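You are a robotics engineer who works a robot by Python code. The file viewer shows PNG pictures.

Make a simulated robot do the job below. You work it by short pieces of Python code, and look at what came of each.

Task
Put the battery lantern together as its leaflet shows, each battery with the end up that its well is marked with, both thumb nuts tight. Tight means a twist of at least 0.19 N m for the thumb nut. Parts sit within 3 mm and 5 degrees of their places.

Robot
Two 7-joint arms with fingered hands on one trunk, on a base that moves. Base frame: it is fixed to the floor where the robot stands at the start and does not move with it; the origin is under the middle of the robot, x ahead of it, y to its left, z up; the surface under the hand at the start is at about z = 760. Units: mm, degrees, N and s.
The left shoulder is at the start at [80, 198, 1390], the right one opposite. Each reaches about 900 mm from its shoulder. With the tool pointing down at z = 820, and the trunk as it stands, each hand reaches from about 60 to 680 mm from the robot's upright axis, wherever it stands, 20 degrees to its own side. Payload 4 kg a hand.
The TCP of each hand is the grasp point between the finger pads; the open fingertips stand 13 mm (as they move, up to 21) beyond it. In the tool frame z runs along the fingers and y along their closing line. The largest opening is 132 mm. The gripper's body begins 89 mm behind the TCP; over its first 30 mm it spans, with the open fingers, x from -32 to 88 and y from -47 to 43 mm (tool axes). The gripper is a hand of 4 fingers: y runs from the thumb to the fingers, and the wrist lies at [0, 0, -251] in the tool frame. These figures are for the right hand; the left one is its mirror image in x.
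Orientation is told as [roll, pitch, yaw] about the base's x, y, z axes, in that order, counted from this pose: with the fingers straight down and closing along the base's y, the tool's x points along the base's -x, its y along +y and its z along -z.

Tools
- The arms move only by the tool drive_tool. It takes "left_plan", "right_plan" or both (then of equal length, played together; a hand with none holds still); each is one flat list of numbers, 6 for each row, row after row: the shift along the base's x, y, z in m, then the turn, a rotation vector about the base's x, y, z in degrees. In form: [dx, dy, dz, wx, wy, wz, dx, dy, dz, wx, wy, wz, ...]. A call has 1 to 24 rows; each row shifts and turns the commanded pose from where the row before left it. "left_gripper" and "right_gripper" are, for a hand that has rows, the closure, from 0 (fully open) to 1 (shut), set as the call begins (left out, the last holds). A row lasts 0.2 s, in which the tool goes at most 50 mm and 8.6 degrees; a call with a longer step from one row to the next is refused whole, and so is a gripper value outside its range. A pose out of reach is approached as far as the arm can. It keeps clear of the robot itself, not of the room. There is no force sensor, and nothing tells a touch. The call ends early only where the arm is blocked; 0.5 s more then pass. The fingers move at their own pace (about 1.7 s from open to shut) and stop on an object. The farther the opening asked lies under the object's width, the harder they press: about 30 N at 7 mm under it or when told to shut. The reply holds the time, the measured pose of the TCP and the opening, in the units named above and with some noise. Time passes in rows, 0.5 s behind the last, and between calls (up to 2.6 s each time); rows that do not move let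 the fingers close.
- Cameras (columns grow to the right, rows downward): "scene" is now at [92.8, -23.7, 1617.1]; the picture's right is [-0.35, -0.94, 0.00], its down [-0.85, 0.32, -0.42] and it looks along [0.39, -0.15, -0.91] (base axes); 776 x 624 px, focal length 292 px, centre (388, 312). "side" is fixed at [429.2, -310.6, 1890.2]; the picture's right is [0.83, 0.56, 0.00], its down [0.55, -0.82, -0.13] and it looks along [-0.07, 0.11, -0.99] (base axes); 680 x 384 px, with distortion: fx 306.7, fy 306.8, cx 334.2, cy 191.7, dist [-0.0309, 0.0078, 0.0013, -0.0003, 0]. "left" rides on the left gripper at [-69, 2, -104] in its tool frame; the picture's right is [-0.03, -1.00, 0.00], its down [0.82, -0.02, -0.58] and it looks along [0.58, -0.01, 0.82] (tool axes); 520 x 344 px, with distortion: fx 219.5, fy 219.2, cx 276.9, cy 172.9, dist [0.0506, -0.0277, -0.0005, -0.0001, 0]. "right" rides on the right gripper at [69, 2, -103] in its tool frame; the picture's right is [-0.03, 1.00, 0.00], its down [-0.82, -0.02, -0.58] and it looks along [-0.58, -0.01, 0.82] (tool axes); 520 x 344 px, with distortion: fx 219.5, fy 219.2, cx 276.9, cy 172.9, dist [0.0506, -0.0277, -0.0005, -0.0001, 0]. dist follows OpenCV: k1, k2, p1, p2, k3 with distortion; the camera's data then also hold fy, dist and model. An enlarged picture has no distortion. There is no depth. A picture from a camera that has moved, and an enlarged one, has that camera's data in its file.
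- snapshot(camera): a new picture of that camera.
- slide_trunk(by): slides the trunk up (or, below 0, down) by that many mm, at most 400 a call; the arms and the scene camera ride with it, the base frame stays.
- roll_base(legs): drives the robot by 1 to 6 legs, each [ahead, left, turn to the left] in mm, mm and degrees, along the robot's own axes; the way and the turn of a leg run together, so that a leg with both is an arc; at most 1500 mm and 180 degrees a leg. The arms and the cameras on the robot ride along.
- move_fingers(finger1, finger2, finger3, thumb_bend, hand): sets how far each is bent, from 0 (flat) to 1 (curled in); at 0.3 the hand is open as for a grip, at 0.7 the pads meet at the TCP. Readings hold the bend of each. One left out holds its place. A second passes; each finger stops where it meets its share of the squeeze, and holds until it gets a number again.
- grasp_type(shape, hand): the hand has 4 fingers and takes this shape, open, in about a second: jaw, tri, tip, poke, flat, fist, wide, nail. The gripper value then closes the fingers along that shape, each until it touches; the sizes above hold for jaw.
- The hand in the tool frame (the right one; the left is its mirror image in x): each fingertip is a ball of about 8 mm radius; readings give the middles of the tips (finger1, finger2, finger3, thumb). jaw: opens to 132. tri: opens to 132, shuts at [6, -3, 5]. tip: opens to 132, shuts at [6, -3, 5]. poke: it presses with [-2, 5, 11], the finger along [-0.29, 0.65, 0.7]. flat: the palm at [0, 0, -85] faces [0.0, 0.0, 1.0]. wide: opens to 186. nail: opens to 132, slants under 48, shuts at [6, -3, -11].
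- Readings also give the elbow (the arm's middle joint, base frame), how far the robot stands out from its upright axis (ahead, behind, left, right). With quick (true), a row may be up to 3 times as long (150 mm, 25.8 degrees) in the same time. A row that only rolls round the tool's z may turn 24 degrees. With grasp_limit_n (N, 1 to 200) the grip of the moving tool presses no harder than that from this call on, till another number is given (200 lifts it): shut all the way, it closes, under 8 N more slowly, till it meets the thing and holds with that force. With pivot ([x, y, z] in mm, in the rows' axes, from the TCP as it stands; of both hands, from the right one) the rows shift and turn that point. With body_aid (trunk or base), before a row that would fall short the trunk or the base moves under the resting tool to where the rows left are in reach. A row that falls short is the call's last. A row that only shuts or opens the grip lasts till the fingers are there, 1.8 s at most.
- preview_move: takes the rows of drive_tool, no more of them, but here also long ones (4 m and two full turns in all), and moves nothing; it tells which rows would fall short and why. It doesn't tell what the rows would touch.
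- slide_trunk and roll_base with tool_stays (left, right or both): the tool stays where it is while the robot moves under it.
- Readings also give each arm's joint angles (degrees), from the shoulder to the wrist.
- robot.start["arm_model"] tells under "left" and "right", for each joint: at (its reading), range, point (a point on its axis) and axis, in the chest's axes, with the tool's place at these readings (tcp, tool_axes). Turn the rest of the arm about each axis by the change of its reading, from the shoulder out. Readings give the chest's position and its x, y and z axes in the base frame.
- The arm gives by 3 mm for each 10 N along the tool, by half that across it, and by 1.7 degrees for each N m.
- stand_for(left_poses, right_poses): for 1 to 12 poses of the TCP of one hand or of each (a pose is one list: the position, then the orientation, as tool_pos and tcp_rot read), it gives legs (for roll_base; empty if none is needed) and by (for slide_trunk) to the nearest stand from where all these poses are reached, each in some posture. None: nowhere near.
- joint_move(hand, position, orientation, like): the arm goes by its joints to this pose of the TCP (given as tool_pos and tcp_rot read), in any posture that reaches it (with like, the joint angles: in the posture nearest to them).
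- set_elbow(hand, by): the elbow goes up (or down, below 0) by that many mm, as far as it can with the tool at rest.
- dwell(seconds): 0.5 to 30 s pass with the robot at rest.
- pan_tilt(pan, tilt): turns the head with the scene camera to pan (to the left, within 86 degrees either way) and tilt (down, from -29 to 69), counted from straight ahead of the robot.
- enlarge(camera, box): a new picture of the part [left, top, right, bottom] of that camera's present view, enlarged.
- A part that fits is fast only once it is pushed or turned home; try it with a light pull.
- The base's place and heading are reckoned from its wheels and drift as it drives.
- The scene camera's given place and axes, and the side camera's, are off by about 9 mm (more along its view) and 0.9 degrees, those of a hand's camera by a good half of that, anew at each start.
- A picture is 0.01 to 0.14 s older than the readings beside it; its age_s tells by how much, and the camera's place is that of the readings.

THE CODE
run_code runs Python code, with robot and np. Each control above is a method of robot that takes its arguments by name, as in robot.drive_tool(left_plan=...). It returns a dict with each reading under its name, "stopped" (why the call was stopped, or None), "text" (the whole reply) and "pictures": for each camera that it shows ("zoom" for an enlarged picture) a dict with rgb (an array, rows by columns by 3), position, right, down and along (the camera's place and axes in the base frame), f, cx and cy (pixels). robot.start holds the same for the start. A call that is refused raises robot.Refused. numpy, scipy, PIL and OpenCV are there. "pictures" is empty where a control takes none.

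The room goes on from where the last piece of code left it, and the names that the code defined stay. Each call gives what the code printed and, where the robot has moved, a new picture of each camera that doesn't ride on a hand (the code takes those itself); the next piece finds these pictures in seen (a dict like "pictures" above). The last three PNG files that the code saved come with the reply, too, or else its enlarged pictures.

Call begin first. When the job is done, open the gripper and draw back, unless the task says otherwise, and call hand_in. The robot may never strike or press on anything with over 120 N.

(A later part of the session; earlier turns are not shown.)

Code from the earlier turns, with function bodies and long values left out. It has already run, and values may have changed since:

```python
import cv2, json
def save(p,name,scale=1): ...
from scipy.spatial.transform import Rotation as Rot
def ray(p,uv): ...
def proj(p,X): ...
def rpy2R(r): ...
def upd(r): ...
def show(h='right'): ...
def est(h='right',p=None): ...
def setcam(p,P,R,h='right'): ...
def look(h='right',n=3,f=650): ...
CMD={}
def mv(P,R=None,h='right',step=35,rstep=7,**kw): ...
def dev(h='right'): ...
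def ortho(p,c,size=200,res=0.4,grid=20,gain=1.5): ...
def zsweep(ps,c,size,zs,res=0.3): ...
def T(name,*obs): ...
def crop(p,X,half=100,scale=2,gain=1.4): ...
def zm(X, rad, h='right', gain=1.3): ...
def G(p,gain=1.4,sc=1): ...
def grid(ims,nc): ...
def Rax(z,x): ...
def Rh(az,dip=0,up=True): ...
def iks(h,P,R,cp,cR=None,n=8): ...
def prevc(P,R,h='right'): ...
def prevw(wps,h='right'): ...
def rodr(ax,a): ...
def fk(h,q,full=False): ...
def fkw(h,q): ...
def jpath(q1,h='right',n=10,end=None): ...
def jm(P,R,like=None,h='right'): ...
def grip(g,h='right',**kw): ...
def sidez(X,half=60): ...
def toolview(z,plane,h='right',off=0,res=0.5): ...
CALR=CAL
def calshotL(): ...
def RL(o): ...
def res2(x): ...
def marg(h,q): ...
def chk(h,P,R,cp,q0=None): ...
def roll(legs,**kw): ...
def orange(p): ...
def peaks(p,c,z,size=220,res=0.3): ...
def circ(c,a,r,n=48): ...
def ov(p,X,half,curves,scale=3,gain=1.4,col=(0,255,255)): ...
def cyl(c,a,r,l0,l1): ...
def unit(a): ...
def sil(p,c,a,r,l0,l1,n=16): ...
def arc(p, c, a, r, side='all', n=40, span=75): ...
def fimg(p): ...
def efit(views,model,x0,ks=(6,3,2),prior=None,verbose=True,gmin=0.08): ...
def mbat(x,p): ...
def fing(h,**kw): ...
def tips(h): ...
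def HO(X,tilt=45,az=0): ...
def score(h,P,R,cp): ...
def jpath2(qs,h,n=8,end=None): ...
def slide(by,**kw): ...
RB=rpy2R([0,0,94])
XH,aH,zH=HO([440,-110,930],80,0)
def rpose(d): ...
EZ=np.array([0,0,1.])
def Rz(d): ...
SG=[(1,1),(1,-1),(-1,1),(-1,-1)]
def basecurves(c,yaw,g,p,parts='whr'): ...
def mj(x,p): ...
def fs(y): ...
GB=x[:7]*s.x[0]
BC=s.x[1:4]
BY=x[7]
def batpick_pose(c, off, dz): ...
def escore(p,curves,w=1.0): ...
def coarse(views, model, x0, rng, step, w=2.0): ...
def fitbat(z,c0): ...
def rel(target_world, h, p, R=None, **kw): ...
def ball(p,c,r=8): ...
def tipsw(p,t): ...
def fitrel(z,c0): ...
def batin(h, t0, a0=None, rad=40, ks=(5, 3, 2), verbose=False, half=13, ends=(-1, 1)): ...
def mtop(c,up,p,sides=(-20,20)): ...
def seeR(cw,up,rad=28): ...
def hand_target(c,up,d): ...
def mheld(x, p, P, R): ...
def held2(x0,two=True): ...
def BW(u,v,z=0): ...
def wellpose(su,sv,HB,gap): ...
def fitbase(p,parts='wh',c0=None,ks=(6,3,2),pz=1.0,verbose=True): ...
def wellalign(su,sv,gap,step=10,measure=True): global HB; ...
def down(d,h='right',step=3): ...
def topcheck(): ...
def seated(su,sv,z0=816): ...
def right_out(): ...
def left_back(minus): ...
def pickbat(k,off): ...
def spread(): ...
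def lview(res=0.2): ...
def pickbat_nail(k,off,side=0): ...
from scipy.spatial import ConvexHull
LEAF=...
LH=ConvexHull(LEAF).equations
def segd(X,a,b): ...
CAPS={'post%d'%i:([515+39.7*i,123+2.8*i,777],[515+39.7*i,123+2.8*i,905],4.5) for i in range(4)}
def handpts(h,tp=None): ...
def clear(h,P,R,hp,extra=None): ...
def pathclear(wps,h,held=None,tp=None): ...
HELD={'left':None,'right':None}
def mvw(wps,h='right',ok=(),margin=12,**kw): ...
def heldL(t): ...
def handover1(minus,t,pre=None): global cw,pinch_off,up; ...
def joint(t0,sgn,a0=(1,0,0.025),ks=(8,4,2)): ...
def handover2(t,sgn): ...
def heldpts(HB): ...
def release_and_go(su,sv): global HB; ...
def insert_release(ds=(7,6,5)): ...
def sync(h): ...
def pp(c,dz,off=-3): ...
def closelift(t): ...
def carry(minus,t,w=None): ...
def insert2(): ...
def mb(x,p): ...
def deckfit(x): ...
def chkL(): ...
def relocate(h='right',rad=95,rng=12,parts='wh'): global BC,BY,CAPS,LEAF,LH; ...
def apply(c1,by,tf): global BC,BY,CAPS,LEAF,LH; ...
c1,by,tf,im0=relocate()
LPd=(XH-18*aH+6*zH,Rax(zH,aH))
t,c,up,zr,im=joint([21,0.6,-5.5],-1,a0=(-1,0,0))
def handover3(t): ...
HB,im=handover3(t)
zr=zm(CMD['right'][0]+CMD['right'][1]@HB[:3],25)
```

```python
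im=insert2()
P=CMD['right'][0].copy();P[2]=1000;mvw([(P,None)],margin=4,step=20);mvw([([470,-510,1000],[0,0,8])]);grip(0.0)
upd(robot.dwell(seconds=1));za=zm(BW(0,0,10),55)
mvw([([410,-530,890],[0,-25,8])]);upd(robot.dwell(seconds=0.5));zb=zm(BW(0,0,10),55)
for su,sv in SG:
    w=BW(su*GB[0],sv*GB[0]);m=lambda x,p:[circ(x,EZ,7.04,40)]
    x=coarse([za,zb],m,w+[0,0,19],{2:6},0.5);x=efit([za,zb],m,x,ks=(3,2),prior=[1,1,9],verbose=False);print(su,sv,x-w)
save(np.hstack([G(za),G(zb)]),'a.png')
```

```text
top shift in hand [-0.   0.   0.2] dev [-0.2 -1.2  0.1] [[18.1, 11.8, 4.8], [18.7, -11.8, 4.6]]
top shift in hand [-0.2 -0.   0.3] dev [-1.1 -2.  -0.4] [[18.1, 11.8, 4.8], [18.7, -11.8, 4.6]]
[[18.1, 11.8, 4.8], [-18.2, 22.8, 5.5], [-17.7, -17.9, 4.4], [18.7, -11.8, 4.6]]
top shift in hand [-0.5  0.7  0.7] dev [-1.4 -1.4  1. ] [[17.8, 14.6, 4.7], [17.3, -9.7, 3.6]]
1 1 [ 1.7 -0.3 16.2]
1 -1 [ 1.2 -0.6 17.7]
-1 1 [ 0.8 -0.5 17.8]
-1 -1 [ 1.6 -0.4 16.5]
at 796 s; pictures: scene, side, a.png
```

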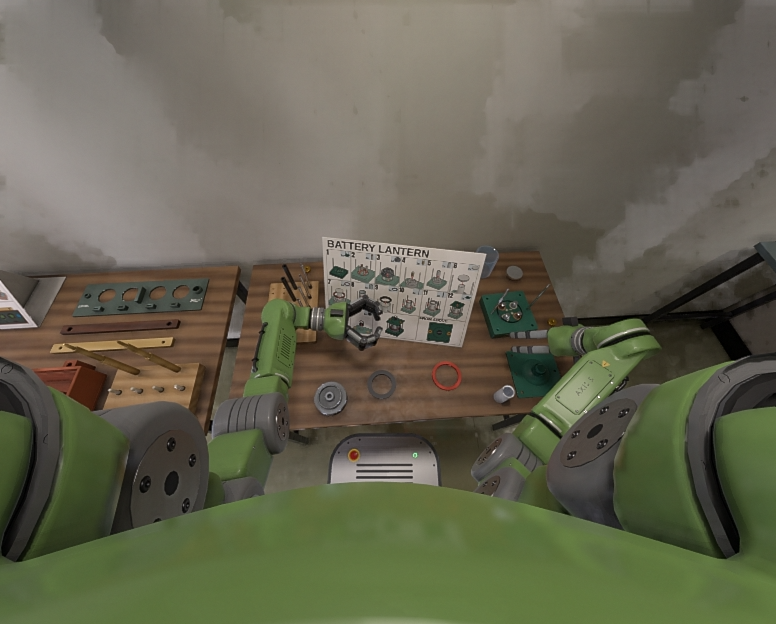

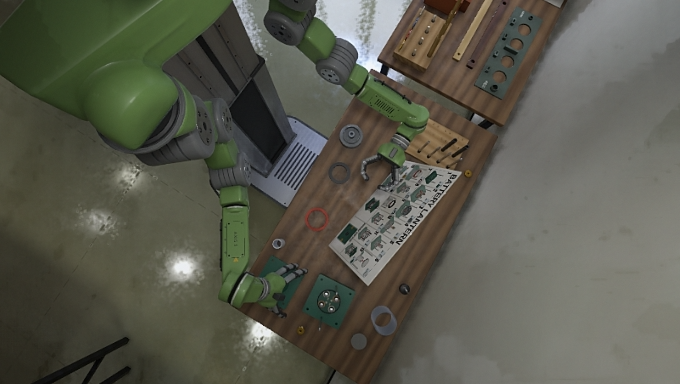

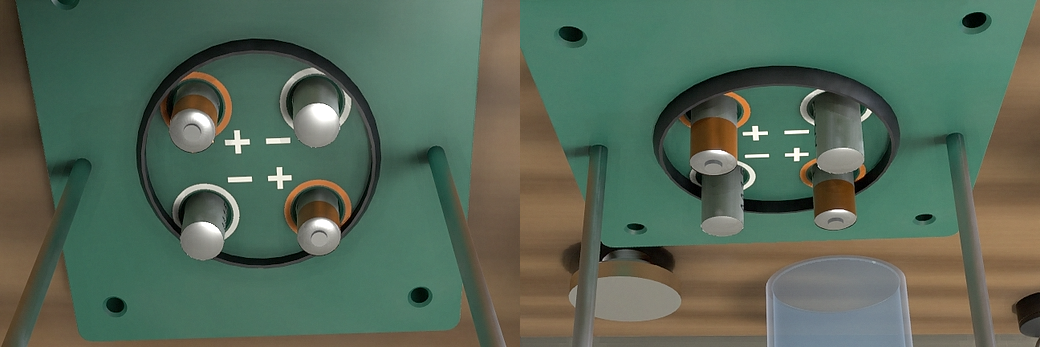

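```python
BC=np.array([539.2,-508.9,797.3])
left_back(False);upd(robot.grasp_type(shape='jaw',hand='left'));grip(0.77,'left')
SV=[]
def shot(P,R,ok=()):
    mvw([(P,R)],ok=ok);upd(robot.dwell(seconds=0.5));v=look('right',4,850);SV.append(v);return v
mvw([([430,-500,940],[0,0,30])])
a1=shot([400,-300,900],[0,10,-60]);show()
a2=shot([360,-150,900],[0,0,90]);show()
a3=shot([330,-40,900],[0,0,100]);show()
save(grid([cv2.resize(G(a['rgb'][:900,300:1800]),None,fx=0.36,fy=0.36,interpolation=cv2.INTER_AREA) for a in(a1,a2,a3)],3),'a.png')
```

```text
right pos [ 397.8 -301.3  900.3] rot [  0.2  10.  -60. ] open 130.2 q [  4.4 -21.2  40.8  89.7 125.3 152.4  85.1] t 808.3
right pos [ 359.3 -151.3  899.2] rot [ 0.1  0.2 90. ] open 130.2 q [-31.2 -33.   57.6  80.8 130.5 133.5 -18.2] t 813.5
right pos [329.9 -40.8 899.3] rot [  0.1   0.  100.1] open 130.2 q [-48.6 -21.8  54.3  72.4 131.5 132.4 -10. ] t 815.4
at 815 s; pictures: scene, side, a.png
```

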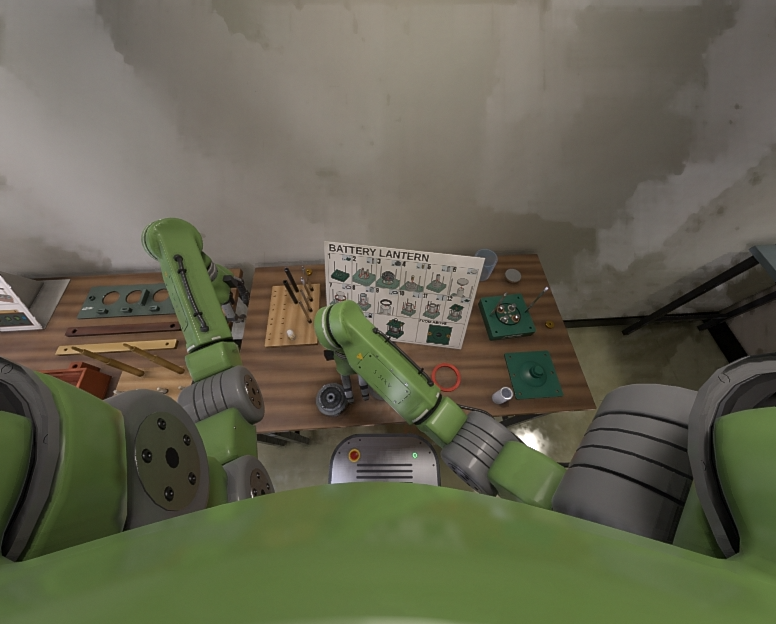

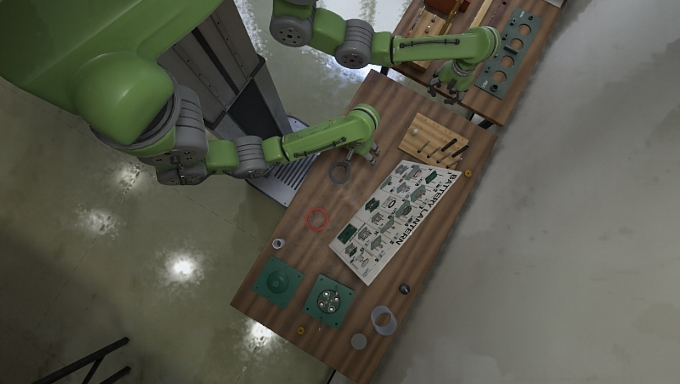

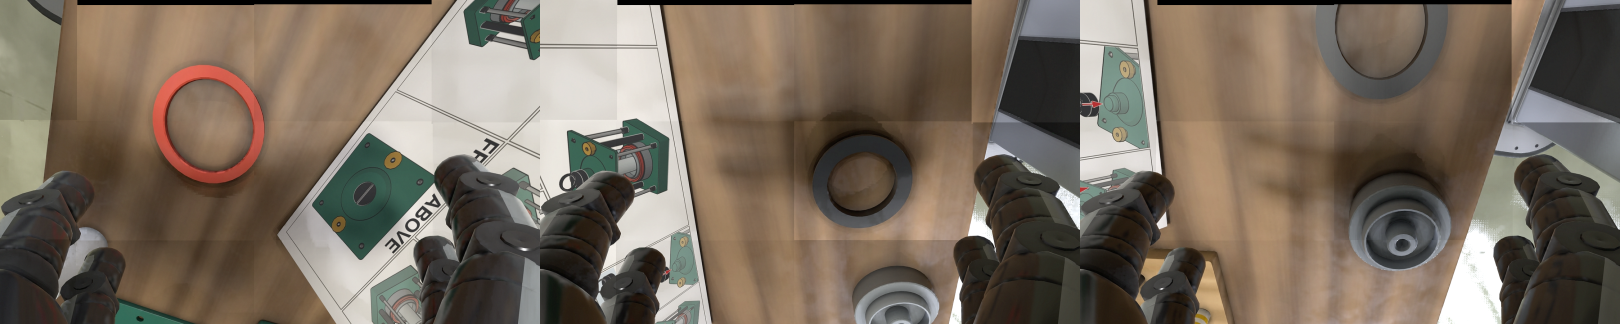

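```python
CV=np.array([278,30,790.])
k1=zm(CV,55)
mvw([([300,-90,840],[0,-30,95])]);upd(robot.dwell(seconds=0.5));k2=zm(CV,50)
kb=zm([322,-108,765],50) if False else None
mvw([([282,40,880],[0,0,90])]);upd(robot.dwell(seconds=0.5));k3=zm(CV,50);show()
save(np.hstack([G(k1),G(k2),G(k3)]),'a.png')
```

```text
Traceback (most recent call last):
  File "code100", line 4, in <module>
    mvw([([300,-90,840],[0,-30,95])]);upd(robot.dwell(seconds=0.5));k2=zm(CV,50)
    ~~~^^^^^^^^^^^^^^^^^^^^^^^^^^^^^^
  File "code71", line 52, in mvw
    return mvw0(wps,h,**kw)
  File "code18", line 20, in mvw
    if not t.startswith('every'): raise RuntimeError(t)
                                  ^^^^^^^^^^^^^^^^^^^^^
RuntimeError: right hand would fall short: row 1 (row 1: joint 5 at its end (1 is at the shoulder); short by 20.0 mm and 7.0 degrees; another posture of the arm reaches the last pose; with body_aid the robot looks for a place from which the rows are in reach)
at 815 s; pictures: scene, side, 1646_zoom.png
```

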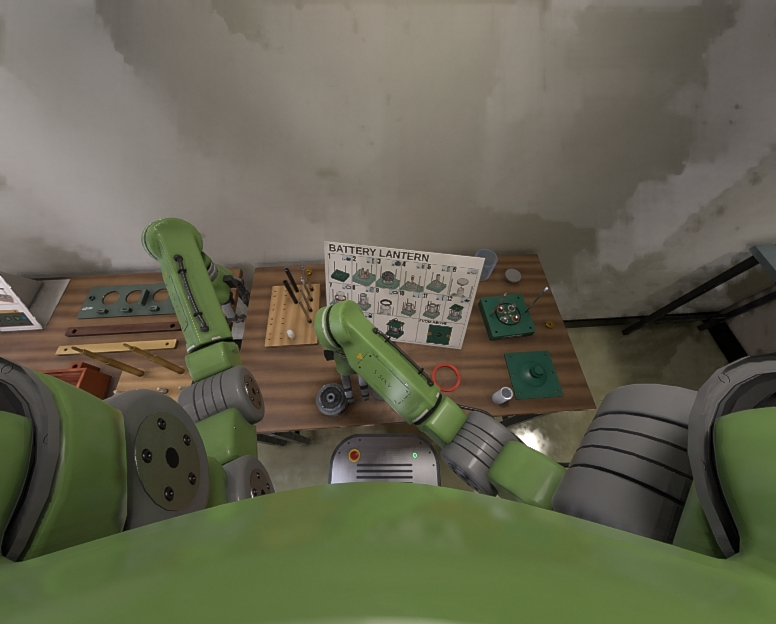

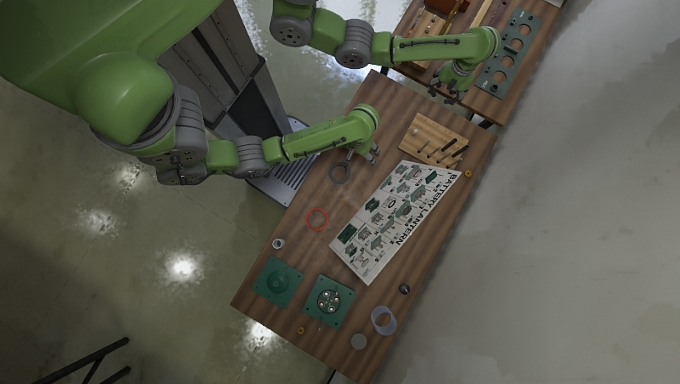

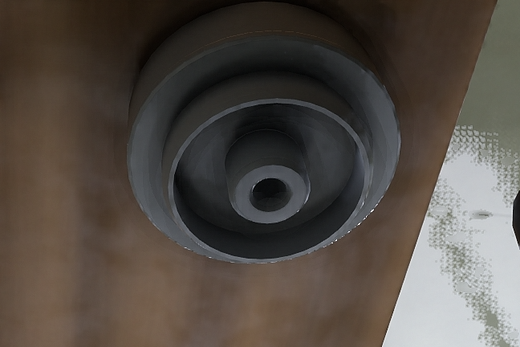

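```python
mvw([([300,-90,820],[0,-10,95])]);upd(robot.dwell(seconds=0.5));k2=zm(CV,50)
mvw([([300,-60,880],[0,0,90]),([282,40,880],[0,0,90])]);upd(robot.dwell(seconds=0.5));k3=zm(CV,50);show()
save(np.hstack([G(k2,1.7),G(k3,1.7)]),'a.png',1.3)
```

```text
right pos [281.7  38.4 878.4] rot [ 0.   0.2 90.5] open 130.2 q [-61.5  -9.9  43.6  68.5 134.2 128.   15.3] t 819.0
at 819 s; pictures: scene, side, a.png
```

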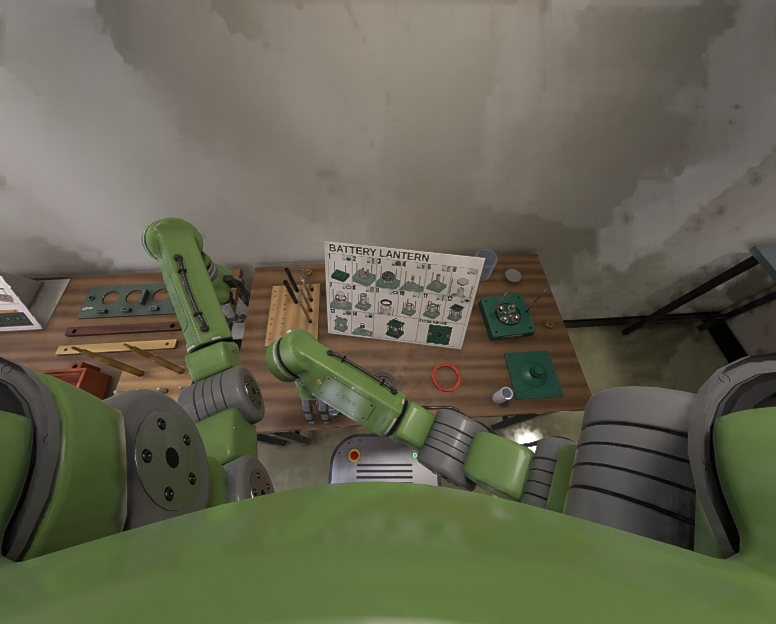

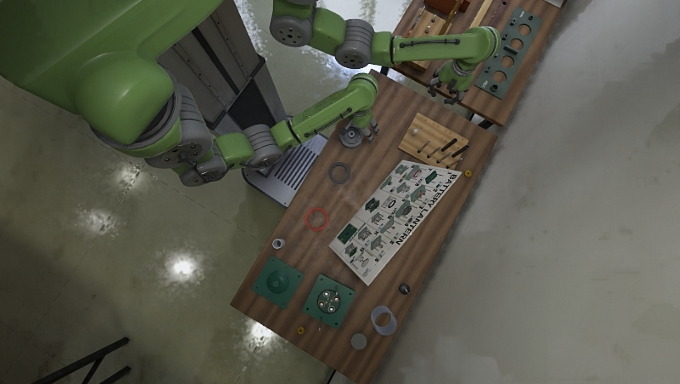

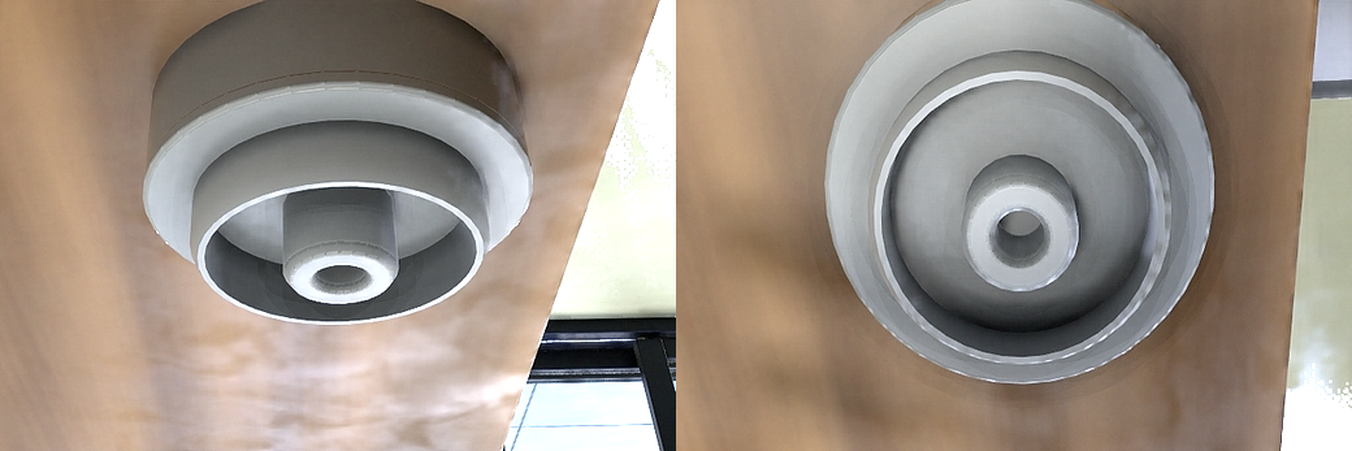

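```python
S_=T('socket',(k1,(270,194)),(k2,np.array([340,277])/1.3),(k3,np.array([344,235])/1.3))
def rz(p,uv,axis):
    v=ray(p,uv);n=np.r_[(np.array(axis)[:2]-p['position'][:2]),0];n=unit(n);X=p['position']+v*((np.r_[axis[:2],0]-p['position'])@n/(v@n));return np.linalg.norm(X[:2]-axis[:2]).round(1),X[2].round(1)
def zfront(p,uv,axis,r):
    v=ray(p,uv);o=p['position'];d=o[:2]-axis[:2];a=v[:2]@v[:2];b=d@v[:2];t=(-b-np.sqrt(b*b-a*(d@d-r*r)))/a;return (o+v*t)[2].round(1)
def mcov(x,p):
    c=lambda z:np.r_[x[:2],z]
    return [arc(p,c(x[3]),EZ,x[2],'near',span=95),circ(c(x[5]),EZ,x[4]),circ(c(x[5]),EZ,x[6]),arc(p,c(x[3]),EZ,x[4],'near',span=70),circ(c(x[8]),EZ,x[7],24),arc(p,c(x[9]),EZ,x[2],'near',span=60)]+sil(p,c(0),EZ,x[2],767,780,6)
print(rz(k2,np.array([197,252])/1.3,S_),rz(k2,np.array([143,190])/1.3,S_),rz(k2,np.array([284,265])/1.3,S_),rz(k2,np.array([315,277])/1.3,S_))
x=efit([k1,k2,k3],mcov,[S_[0],S_[1],37,785,26.5,797,25,5,S_[2],762],ks=(10,6,4,2));COV=x
save(np.hstack([ov(p,CV,200,mcov(x,p),1.15,1.7) for p in(k1,k2,k3)]),'a.png')
```

```text
socket [277.1  28.9 802.7] [0.2 1.  0.8]
(np.float64(32.0), np.float64(795.4)) (np.float64(45.4), np.float64(779.1)) (np.float64(12.9), np.float64(799.4)) (np.float64(6.3), np.float64(802.5))
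fit [277.58  28.47  35.64 784.56  28.11 795.71  25.7    6.11 803.7  763.98] med 0.6 ok 0.79
at 819 s; pictures: a.png
```

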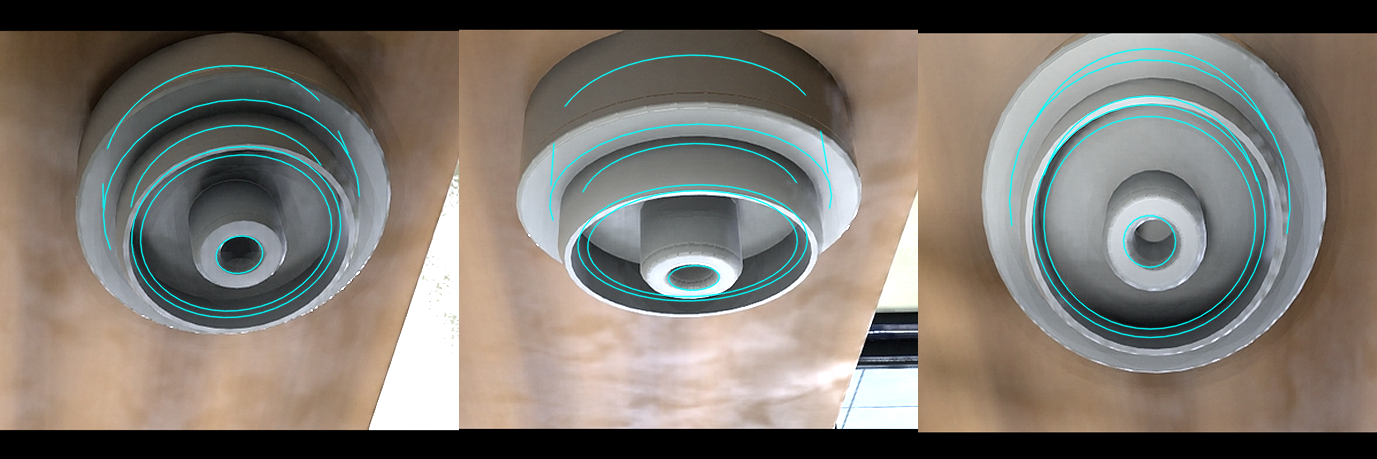

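```python
x=efit([k1,k2,k3],mcov,[277.3,28.7,43.8,784,31.3,798,29.7,6.1,803.5,762],ks=(8,5,3,2));COV=x
ims=[ov(p,CV,200,mcov(x,p),0.9,1.7) for p in(k1,k2,k3)]
def mring(x,p): return [circ(np.r_[x[:2],x[2]],EZ,x[3]),circ(np.r_[x[:2],x[2]],EZ,x[4])]
vs=[a1,CALR[2]['v'],CALR[4]['v']]
def fitring(p,c0,r0,r1,z0):
    x=coarse([p],mring,[c0[0],c0[1],z0,r0,r1],{0:10,1:10},1.5);return efit([p],mring,x,ks=(8,5,3,2),prior=[9,9,0.01,9,9])
RED=fitring(a1,[345,-300],40,32,767);BLK=fitring(a2,[320,-108],41,29,768)
ims+=[ov(a1,RED[:3],200,mring(RED,a1),0.9,1.5),ov(a2,BLK[:3],200,mring(BLK,a2),0.9,2),ov(a3,BLK[:3],200,mring(BLK,a3),0.9,2)]
save(grid(ims,3),'a.png')
```

```text
fit [276.73  29.4   43.95 782.71  29.54 797.97  29.47   6.32 802.78 758.66] med 0.39 ok 0.85
fit [ 345.87 -298.34  767.     40.67   32.78] med 0.34 ok 0.7
fit [ 317.11 -109.27  768.     41.53   29.25] med 0.11 ok 0.92
at 819 s; pictures: a.png
```

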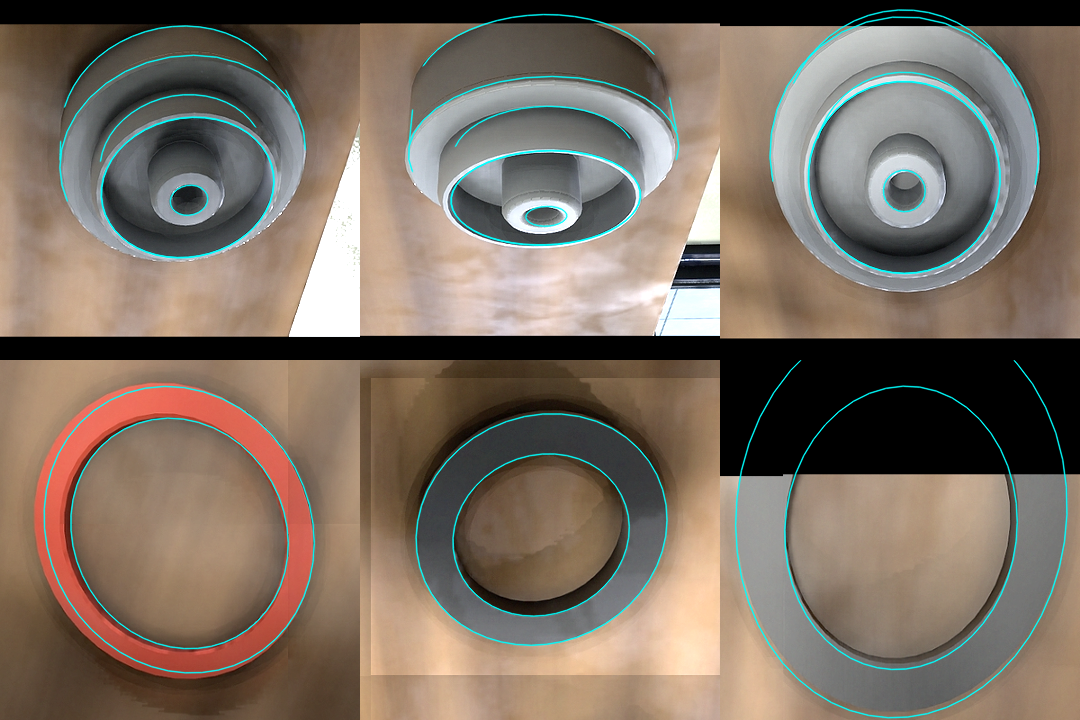

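```python
def mcov2(c,a,p):
    # c: centre of collar top; a: up
    return [circ(c,a,29.55),arc(p,c,a,31.2,'near',span=50),arc(p,c,a,31.2,'far',span=50),circ(c+a*5,a,6.25,24),arc(p,c-a*14.6,a,31.2,'near',span=45)]
def fitc(z,model,c0,rng=3,pz=0.5,ks=(5,3,2),step=0.75,verbose=False):
    m=lambda x,p:model(x,EZ,p)
    x=coarse([z],m,c0,{0:rng,1:rng},step) if rng else np.array(c0,float)
    return efit([z],m,x,ks=ks,prior=[9,9,pz],verbose=verbose)
grip(0.46,grasp_limit_n=30);upd(robot.dwell(seconds=1.5));print(tips('right').tolist())
c=np.array([276.8,29.3,798]);mvw([(c+[0,0,40],rpy2R([0,0,90]))],step=12);upd(robot.dwell(seconds=0.5))
z=zm(c,45);c=fitc(z,mcov2,c,verbose=True);i1=ov(z,c,170,mcov2(c,EZ,z),1.1,1.6)
rel(c+[0,0,1.0],'right',z,step=7);upd(robot.dwell(seconds=0.5))
z=zm(c,45);c=fitc(z,mcov2,c,verbose=True);print(z['R'].T@(c-z['P']),z['P'])
save(np.hstack([i1,ov(z,c,170,mcov2(c,EZ,z),1.1,1.6)]),'a.png')
```

```text
[[18.1, 43.5, 4.4], [-18.3, 43.6, 4.6], [-18.2, -44.1, 4.7], [18.1, -44.4, 5.6]]
fit [276.93  29.3  797.08] med 0.23 ok 0.98
fit [276.48  29.71 798.47] med 0.23 ok 0.99
[-0.3 -0.1  0.7] [276.3  29.4 799.2]
at 826 s; pictures: scene, side, a.png
```

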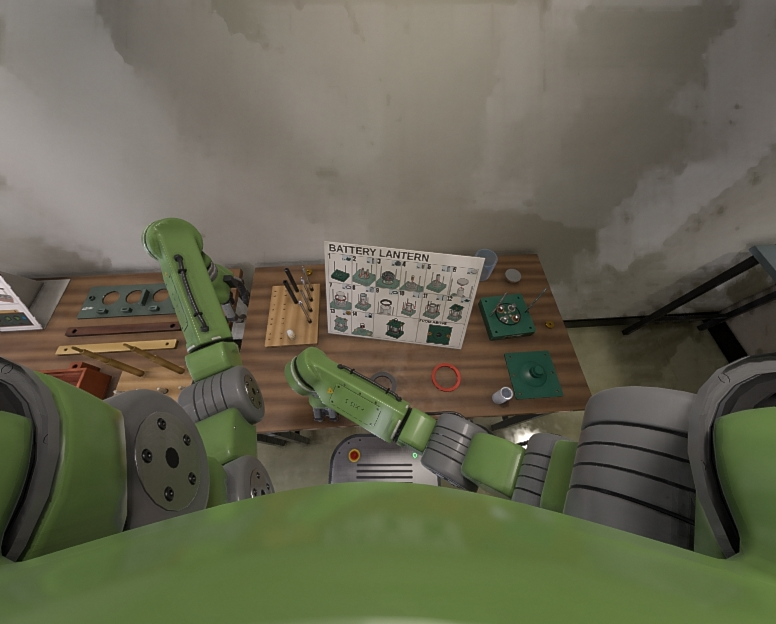

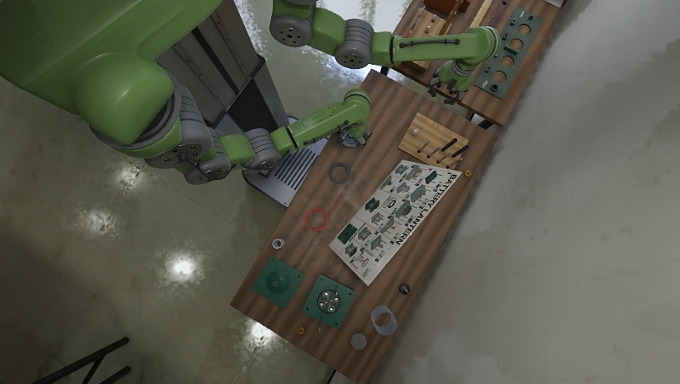

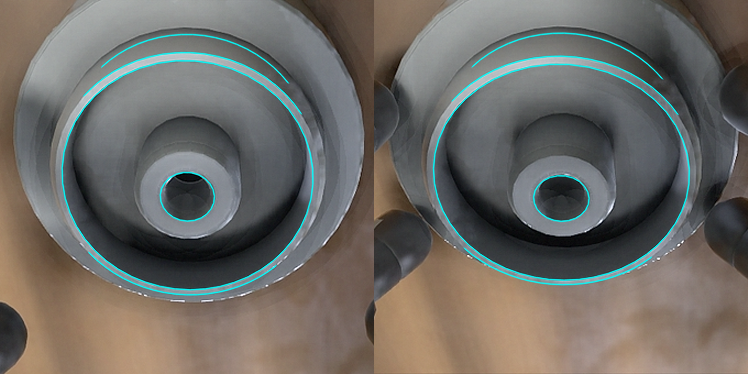

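```python
def heldfit(model,t0,h='right',rad=45,ks=(6,4,2),pz=1.0,verbose=True,ptilt=3):
    t0=np.array(t0,float)
    if len(t0)==3:t0=np.r_[t0,0,0]
    P,R=est(h);z=zm(P+R@t0[:3],rad,h)
    m=lambda x,p:model(p['P']+p['R']@x[:3],p['R']@unit([np.radians(x[3]),np.radians(x[4]),-1]),p)
    x=efit([z],m,t0,ks=ks,prior=[9,9,pz,ptilt,ptilt],verbose=verbose)
    return x,z,ov(z,z['P']+z['R']@x[:3],170,m(x,z),1.1,1.5)
down(0.7)
grip(1.0,grasp_limit_n=7);upd(robot.dwell(seconds=1));grip(1.0,grasp_limit_n=18);upd(robot.dwell(seconds=1));print(tips('right').tolist())
H0,z,i1=heldfit(mcov2,[0,0,0.2])
mv(CMD['right'][0]+[0,0,15],None,step=4);upd(robot.dwell(seconds=0.5));H,z,i2=heldfit(mcov2,H0)
upd(robot.dwell(seconds=8));H,z,i2=heldfit(mcov2,H);print(tips('right').tolist())
save(np.hstack([i1,i2]),'a.png')
```

```text
[[18.0, 33.3, 5.3], [-17.9, 33.0, 4.5], [-18.0, -31.9, 3.7], [18.3, -31.0, 4.7]]
fit [ 0.98  0.53 -1.   -4.18  1.72] med 0.5 ok 0.86
fit [ 1.1   0.7  -1.03 -4.73  1.6 ] med 0.48 ok 0.8
fit [ 0.64  0.76 -1.11 -4.79  1.68] med 0.42 ok 0.77
[[17.9, 32.9, 4.7], [-17.9, 33.0, 4.5], [-17.9, -32.4, 4.8], [18.2, -30.8, 4.9]]
at 841 s; pictures: scene, side, a.png
```

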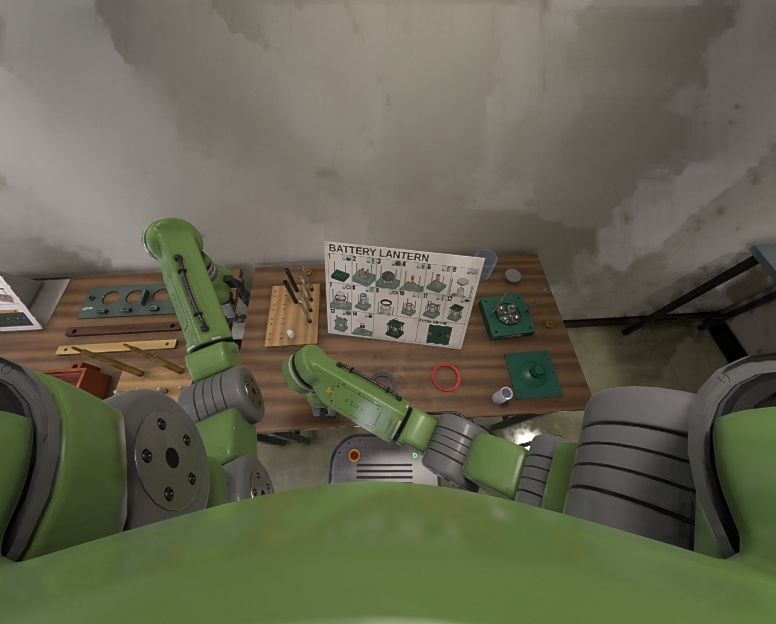

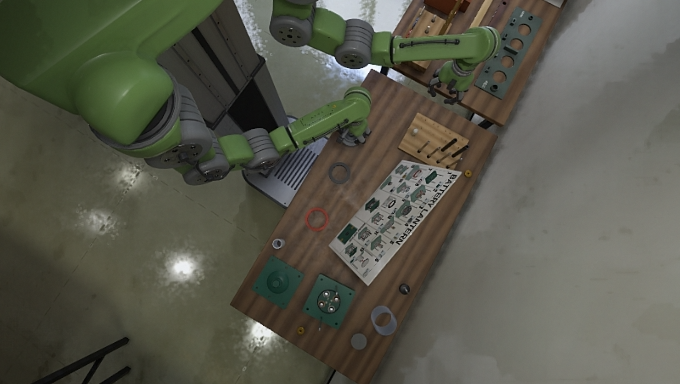

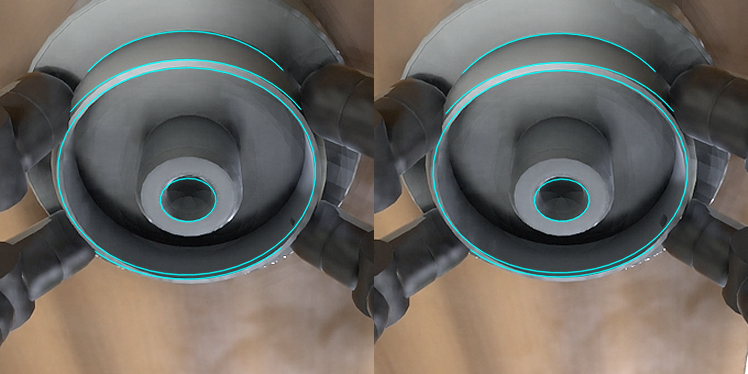

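```python
def heldfit(model,t0,h='right',rad=45,ks=(6,4,2),pz=1.0,verbose=True,ptilt=5,tr=0):
    t0=np.array(t0,float)
    if len(t0)==3:t0=np.r_[t0,0,0]
    P,R=est(h);z=zm(P+R@t0[:3],rad,h)
    m=lambda x,p:model(p['P']+p['R']@x[:3],p['R']@unit([np.radians(x[3]),np.radians(x[4]),-1]),p)
    best=None
    for d3 in ([0] if not tr else [-tr,0,tr]):
      for dx in ([0] if not tr else [-1,0,1]):
        x=efit([z],m,t0+[dx,0,0,d3,0],ks=ks,prior=[9,9,pz,ptilt,ptilt],verbose=False);s=escore(z,m(x,z))
        if best is None or s>best[0]:best=(s,x)
    x=best[1]
    if verbose:print('held',np.array2string(x,precision=2),round(best[0],2))
    return x,z,ov(z,z['P']+z['R']@x[:3],170,m(x,z),1.1,1.5)
H,z,i1=heldfit(mcov2,H+[0,0,0,-2,0],tr=2)
grip(1.0,grasp_limit_n=6)
for d in(11,3,2):
    down(d);H,z,i2=heldfit(mcov2,H,tr=2);print(z['P'],CMD['right'][0],tips('right')[:,2])
save(np.hstack([i1,i2]),'a.png')
```

```text
held [ 0.5   0.68 -0.81 -4.81  1.32] 1.37
held [-0.76  0.4   1.67 -1.09  0.31] 1.39
[276.3  29.3 802.1] [278.4  31.8 802.7] [5.3 4.4 5.2 4.7]
held [-0.71  0.4   1.51 -0.37  0.06] 1.43
[276.2  28.4 800.2] [278.4  31.8 799.7] [5.3 4.4 5.2 4.7]
held [-0.68  0.47  1.25 -0.41 -0.01] 1.42
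[276.3  28.5 799.9] [278.4  31.8 797.7] [5.3 4.4 5.2 4.7]
at 846 s; pictures: scene, side, a.png
```

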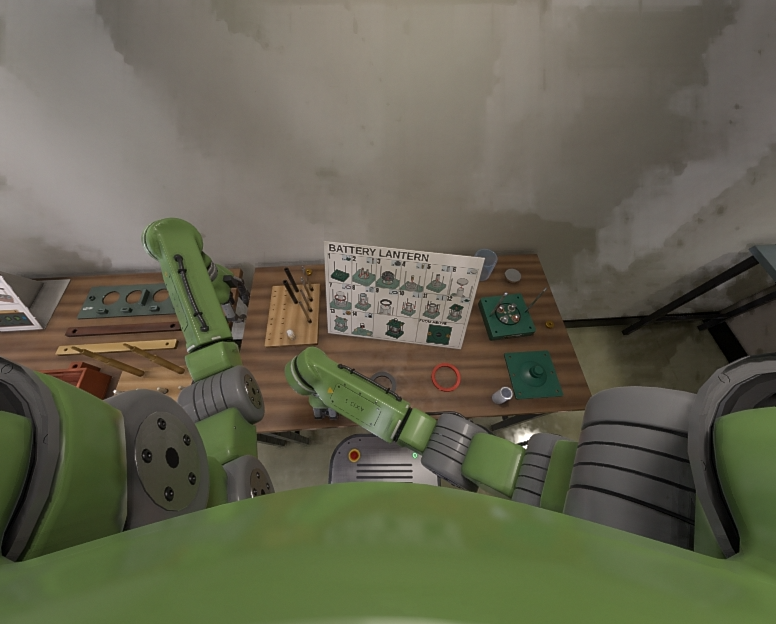

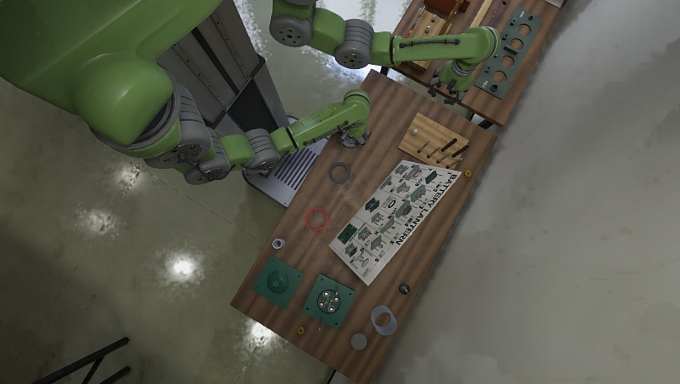

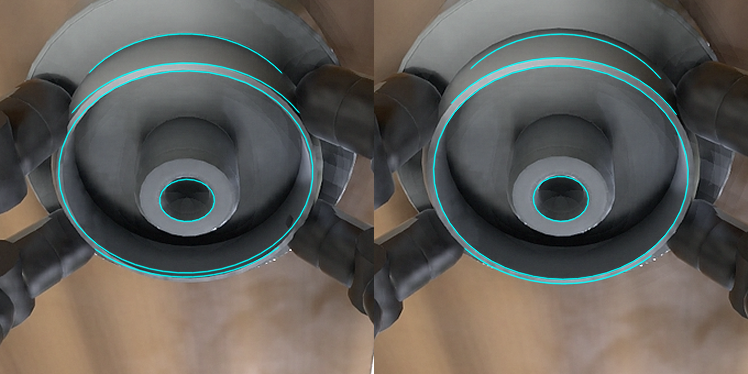

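```python
def mcov2(c,a,p): return [circ(c,a,29.55),arc(p,c,a,31.2,'near',span=45),arc(p,c,a,31.2,'far',span=45),circ(c+a*5,a,6.25,24),arc(p,c-a*16,a,31.2,'near',span=30)]
H,z,i1=heldfit(mcov2,H,tr=1)
grip(1.0,grasp_limit_n=14);upd(robot.dwell(seconds=1))
mv(CMD['right'][0]+[0,0,20],None,step=4);upd(robot.dwell(seconds=0.5));H,z,i2=heldfit(mcov2,H,tr=1)
HELD['right']=np.array([np.r_[33*np.cos(a),33*np.sin(a),zz,11] for a in np.linspace(0,6.28,16) for zz in(22,28)])
def above(H,c,yaw,gap):
    # tool pose that puts the held reference point at c+gap*z with its axis upright
    R=rpy2R([0,0,yaw]);upt=unit([np.radians(H[3]),np.radians(H[4]),-1]);R=Rot.align_vectors([EZ],[R@upt])[0].as_matrix()@R
    return np.array(c)+[0,0,gap]-R@H[:3],R
mvw([([285,20,900],[0,0,90]),([380,-150,930],[0,0,70]),([440,-380,1000],[0,0,30])],step=20)
P_,R_=above(H,BC+[0,0,38],BY,165);mvw([(P_,R_)],step=15);upd(robot.dwell(seconds=0.5));show()
H,z,i2=heldfit(mcov2,H,tr=1);v=look();save(G(v['rgb'][:700,400:1200]),'a.png',0.8)
```

```text
held [ 0.1   0.53  0.55 -3.38 -0.59] 1.56
held [-0.13  0.76  0.57 -3.85 -0.51] 1.57
right pos [ 538.1 -511.  1000.6] rot [-0.5 -3.7  7.8] open 49.2 q [ 24.6   4.4  55.   52.5 128.5 138.9   5.1] t 860.4
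held [-0.45  0.86  0.93 -3.32  0.38] 1.24
at 860 s; pictures: scene, side, a.png
```

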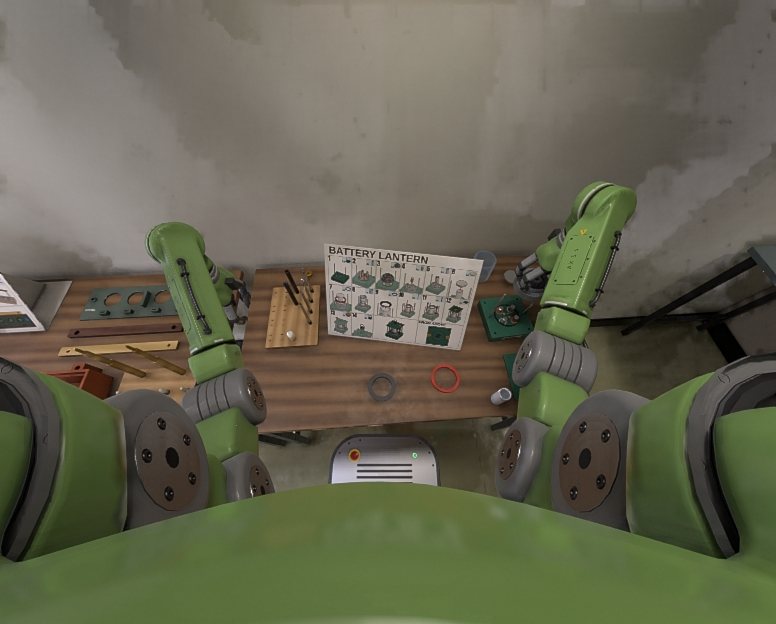

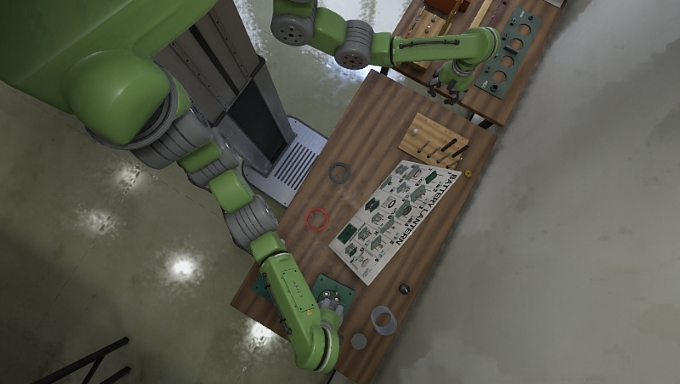

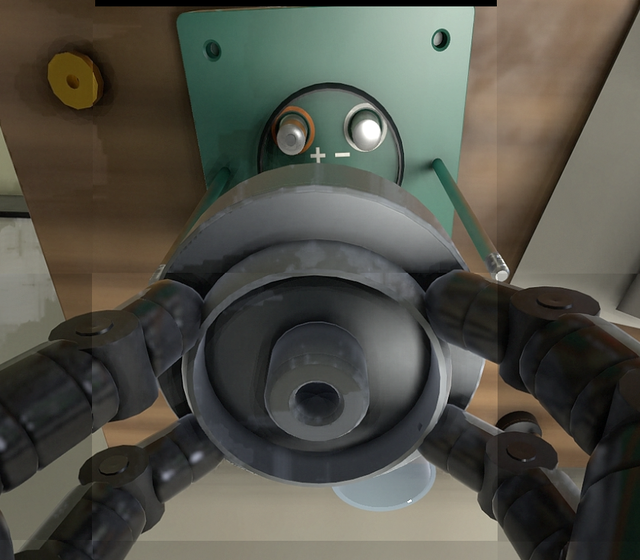

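```python
def basefit(h='right',holes=((-1,1),(-1,-1)),rods=(),rng=4,rad=75,pz=0.3):
    ctr=np.mean([BW(a*GB[3],b*GB[3]) for a,b in holes],0);z=zm(ctr,rad,h)
    def m(x,p):
        o=[circ(x+Rz(BY)@[a*GB[3],b*GB[3],0],EZ,GB[4],24) for a,b in holes]
        for sv in rods:o+=sil(p,x+Rz(BY)@[0,sv*GB[5],0],EZ,GB[6],4,25,6)
        return o
    x=coarse([z],m,BC,{0:rng,1:rng},0.8,w=1.2);x=efit([z],m,x,ks=(2.5,2),prior=[9,9,pz],verbose=False)
    im=G(z,1.4).copy()
    for c in m(x,z):cv2.polylines(im,[np.round(proj(z,c)*16).astype(np.int32)],False,(0,255,255),1,cv2.LINE_AA,4)
    return x,z,im
def steer(H,ref,yaw,gap,h='right',step=10,ok=('rod',),**kw):
    # ref: offset from base centre (world axes) of the seated reference point
    xb,z,im=basefit(h,**kw);cur=z['P']+z['R']@H[:3]-(xb+ref)
    P_,R_=above(H,xb+ref,yaw,gap) if h=='right' else aboveL(H,xb+ref,yaw,gap)
    print('base seen at',xb-BC,'part rel. seat',cur)
    mvw([(CMD[h][0]+P_-z['P'],R_@z['R'].T@CMD[h][1])],h,step=step,ok=ok);upd(robot.dwell(seconds=0.5));return im
H,z,i2=heldfit(mcov2,[-0.5,0.7,1.2,-0.3,0],ptilt=0.01)
ref=np.array([0,0,38.])
steer(H,ref,BY,150);print(pathclear([(CMD['right'][0]-[0,0,150],None)],'right',HELD['right']))
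steer(H,ref,BY,70);im=steer(H,ref,BY,28);im2=basefit()[2];save(np.hstack([im,im2]),'a.png')
```

```text
held [-1.11  0.68  1.4  -0.3   0.  ] 1.16
base seen at [-0.3  0.9 -0. ] part rel. seat [ -0.1  -2.1 164.8]
{'leaflet': np.float64(72.97976355051247), 'wall': np.float64(228.1609423730663), 'table': np.float64(35.89491511167694), 'post0': np.float64(569.2263948567995), 'post1': np.float64(570.9805802401795), 'post2': np.float64(575.4252126484238), 'post3': np.float64(582.5001036141568), 'sl0': np.float64(618.3517311002038), 'sl1': np.float64(625.5955256288249), 'led': np.float64(616.2626952996499), 'globe': np.float64(107.32387835529067), 'tube': np.float64(190.407297885901), 'rod+1': np.float64(6.300797409552956), 'rod-1': np.float64(7.663588275546317)}
base seen at [-1.   0.2  0. ] part rel. seat [  0.4  -0.1 151.4]
base seen at [-1.2  0.4 -0.2] part rel. seat [ 0.  -0.2 69.2]
at 867 s; pictures: scene, side, a.png
```

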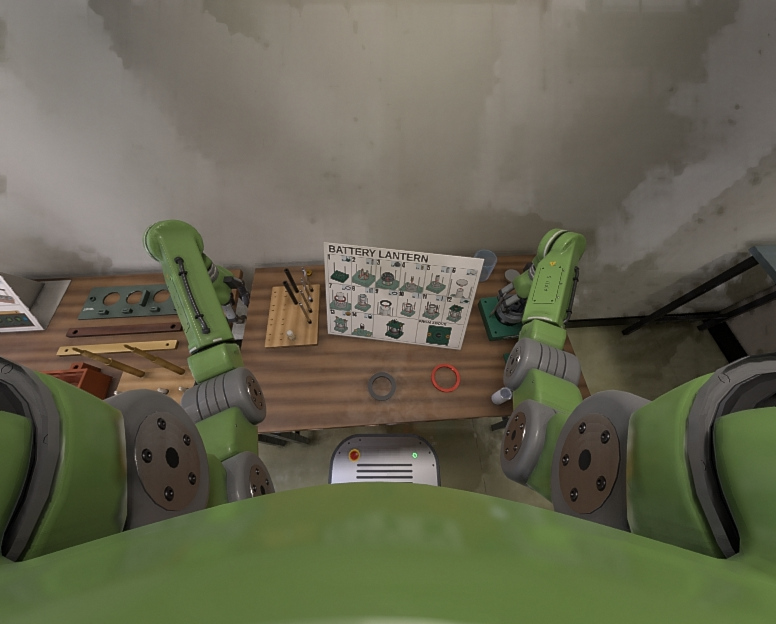

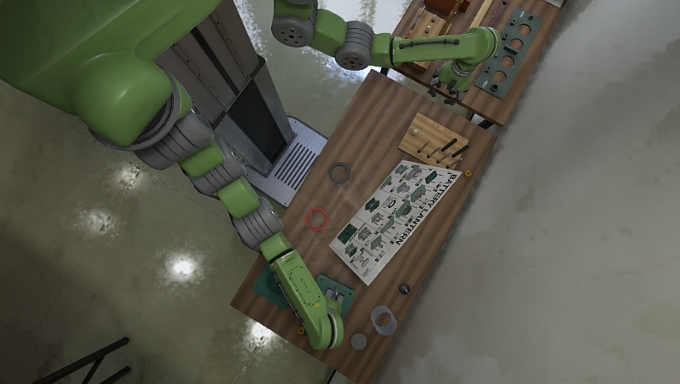

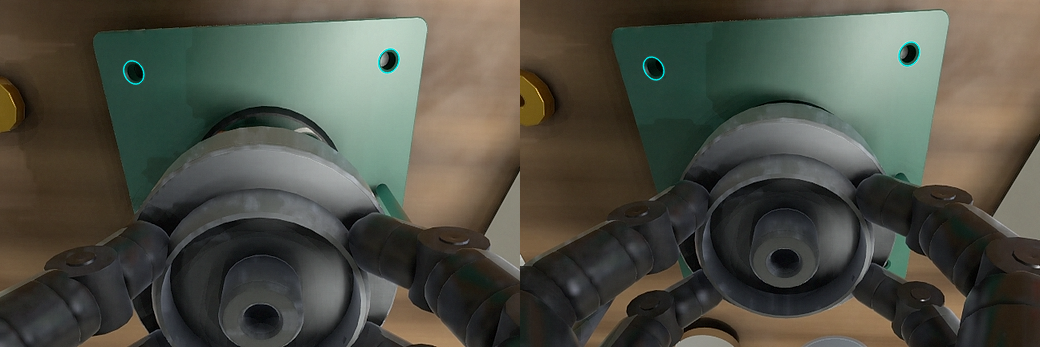

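```python
def status(model,H,ref,h='right',ptilt=0.01,hrad=45,**kw):
    H2,z,i2=heldfit(model,H,h,ptilt=ptilt,verbose=False,pz=2,rad=hrad);xb,z,im=basefit(h,**kw);cur=z['P']+z['R']@H2[:3]-(xb+ref)
    print('rel. seat',cur,'in-hand shift',(H2-H)[:3],'cmd-meas',CMD[h][0]-z['P']);return im,cur
steer(H,ref,BY,19,step=5);steer(H,ref,BY,9,step=3);status(mcov2,H,ref)
for d in(4,3,2,2):
    down(d,step=2);im,cur=status(mcov2,H,ref)
save(im,'a.png')
```

```text
base seen at [-0.6  0.4 -0.2] part rel. seat [ 0.4 -0.3 28.9]
base seen at [-1.  -0.4  0. ] part rel. seat [ 0.  -0.2 18.9]
rel. seat [0.6 0.9 8.5] in-hand shift [-0.4 -0.1  0.2] cmd-meas [ 0.6  2.2 -1.3]
rel. seat [0.5 0.7 5.1] in-hand shift [-0.4 -0.   0.1] cmd-meas [ 0.9  1.8 -2.2]
rel. seat [0.6 0.2 2.1] in-hand shift [-0.4 -0.1  0.1] cmd-meas [ 0.7  2.6 -1.2]
rel. seat [-0.2 -0.1  0.2] in-hand shift [-0.3 -0.1 -0.1] cmd-meas [ 1.1  3.4 -1.3]
rel. seat [ 0.8  0.  -0.4] in-hand shift [-0.5 -0.2  0. ] cmd-meas [ 0.   3.4 -2.8]
at 875 s; pictures: scene, side, a.png
```

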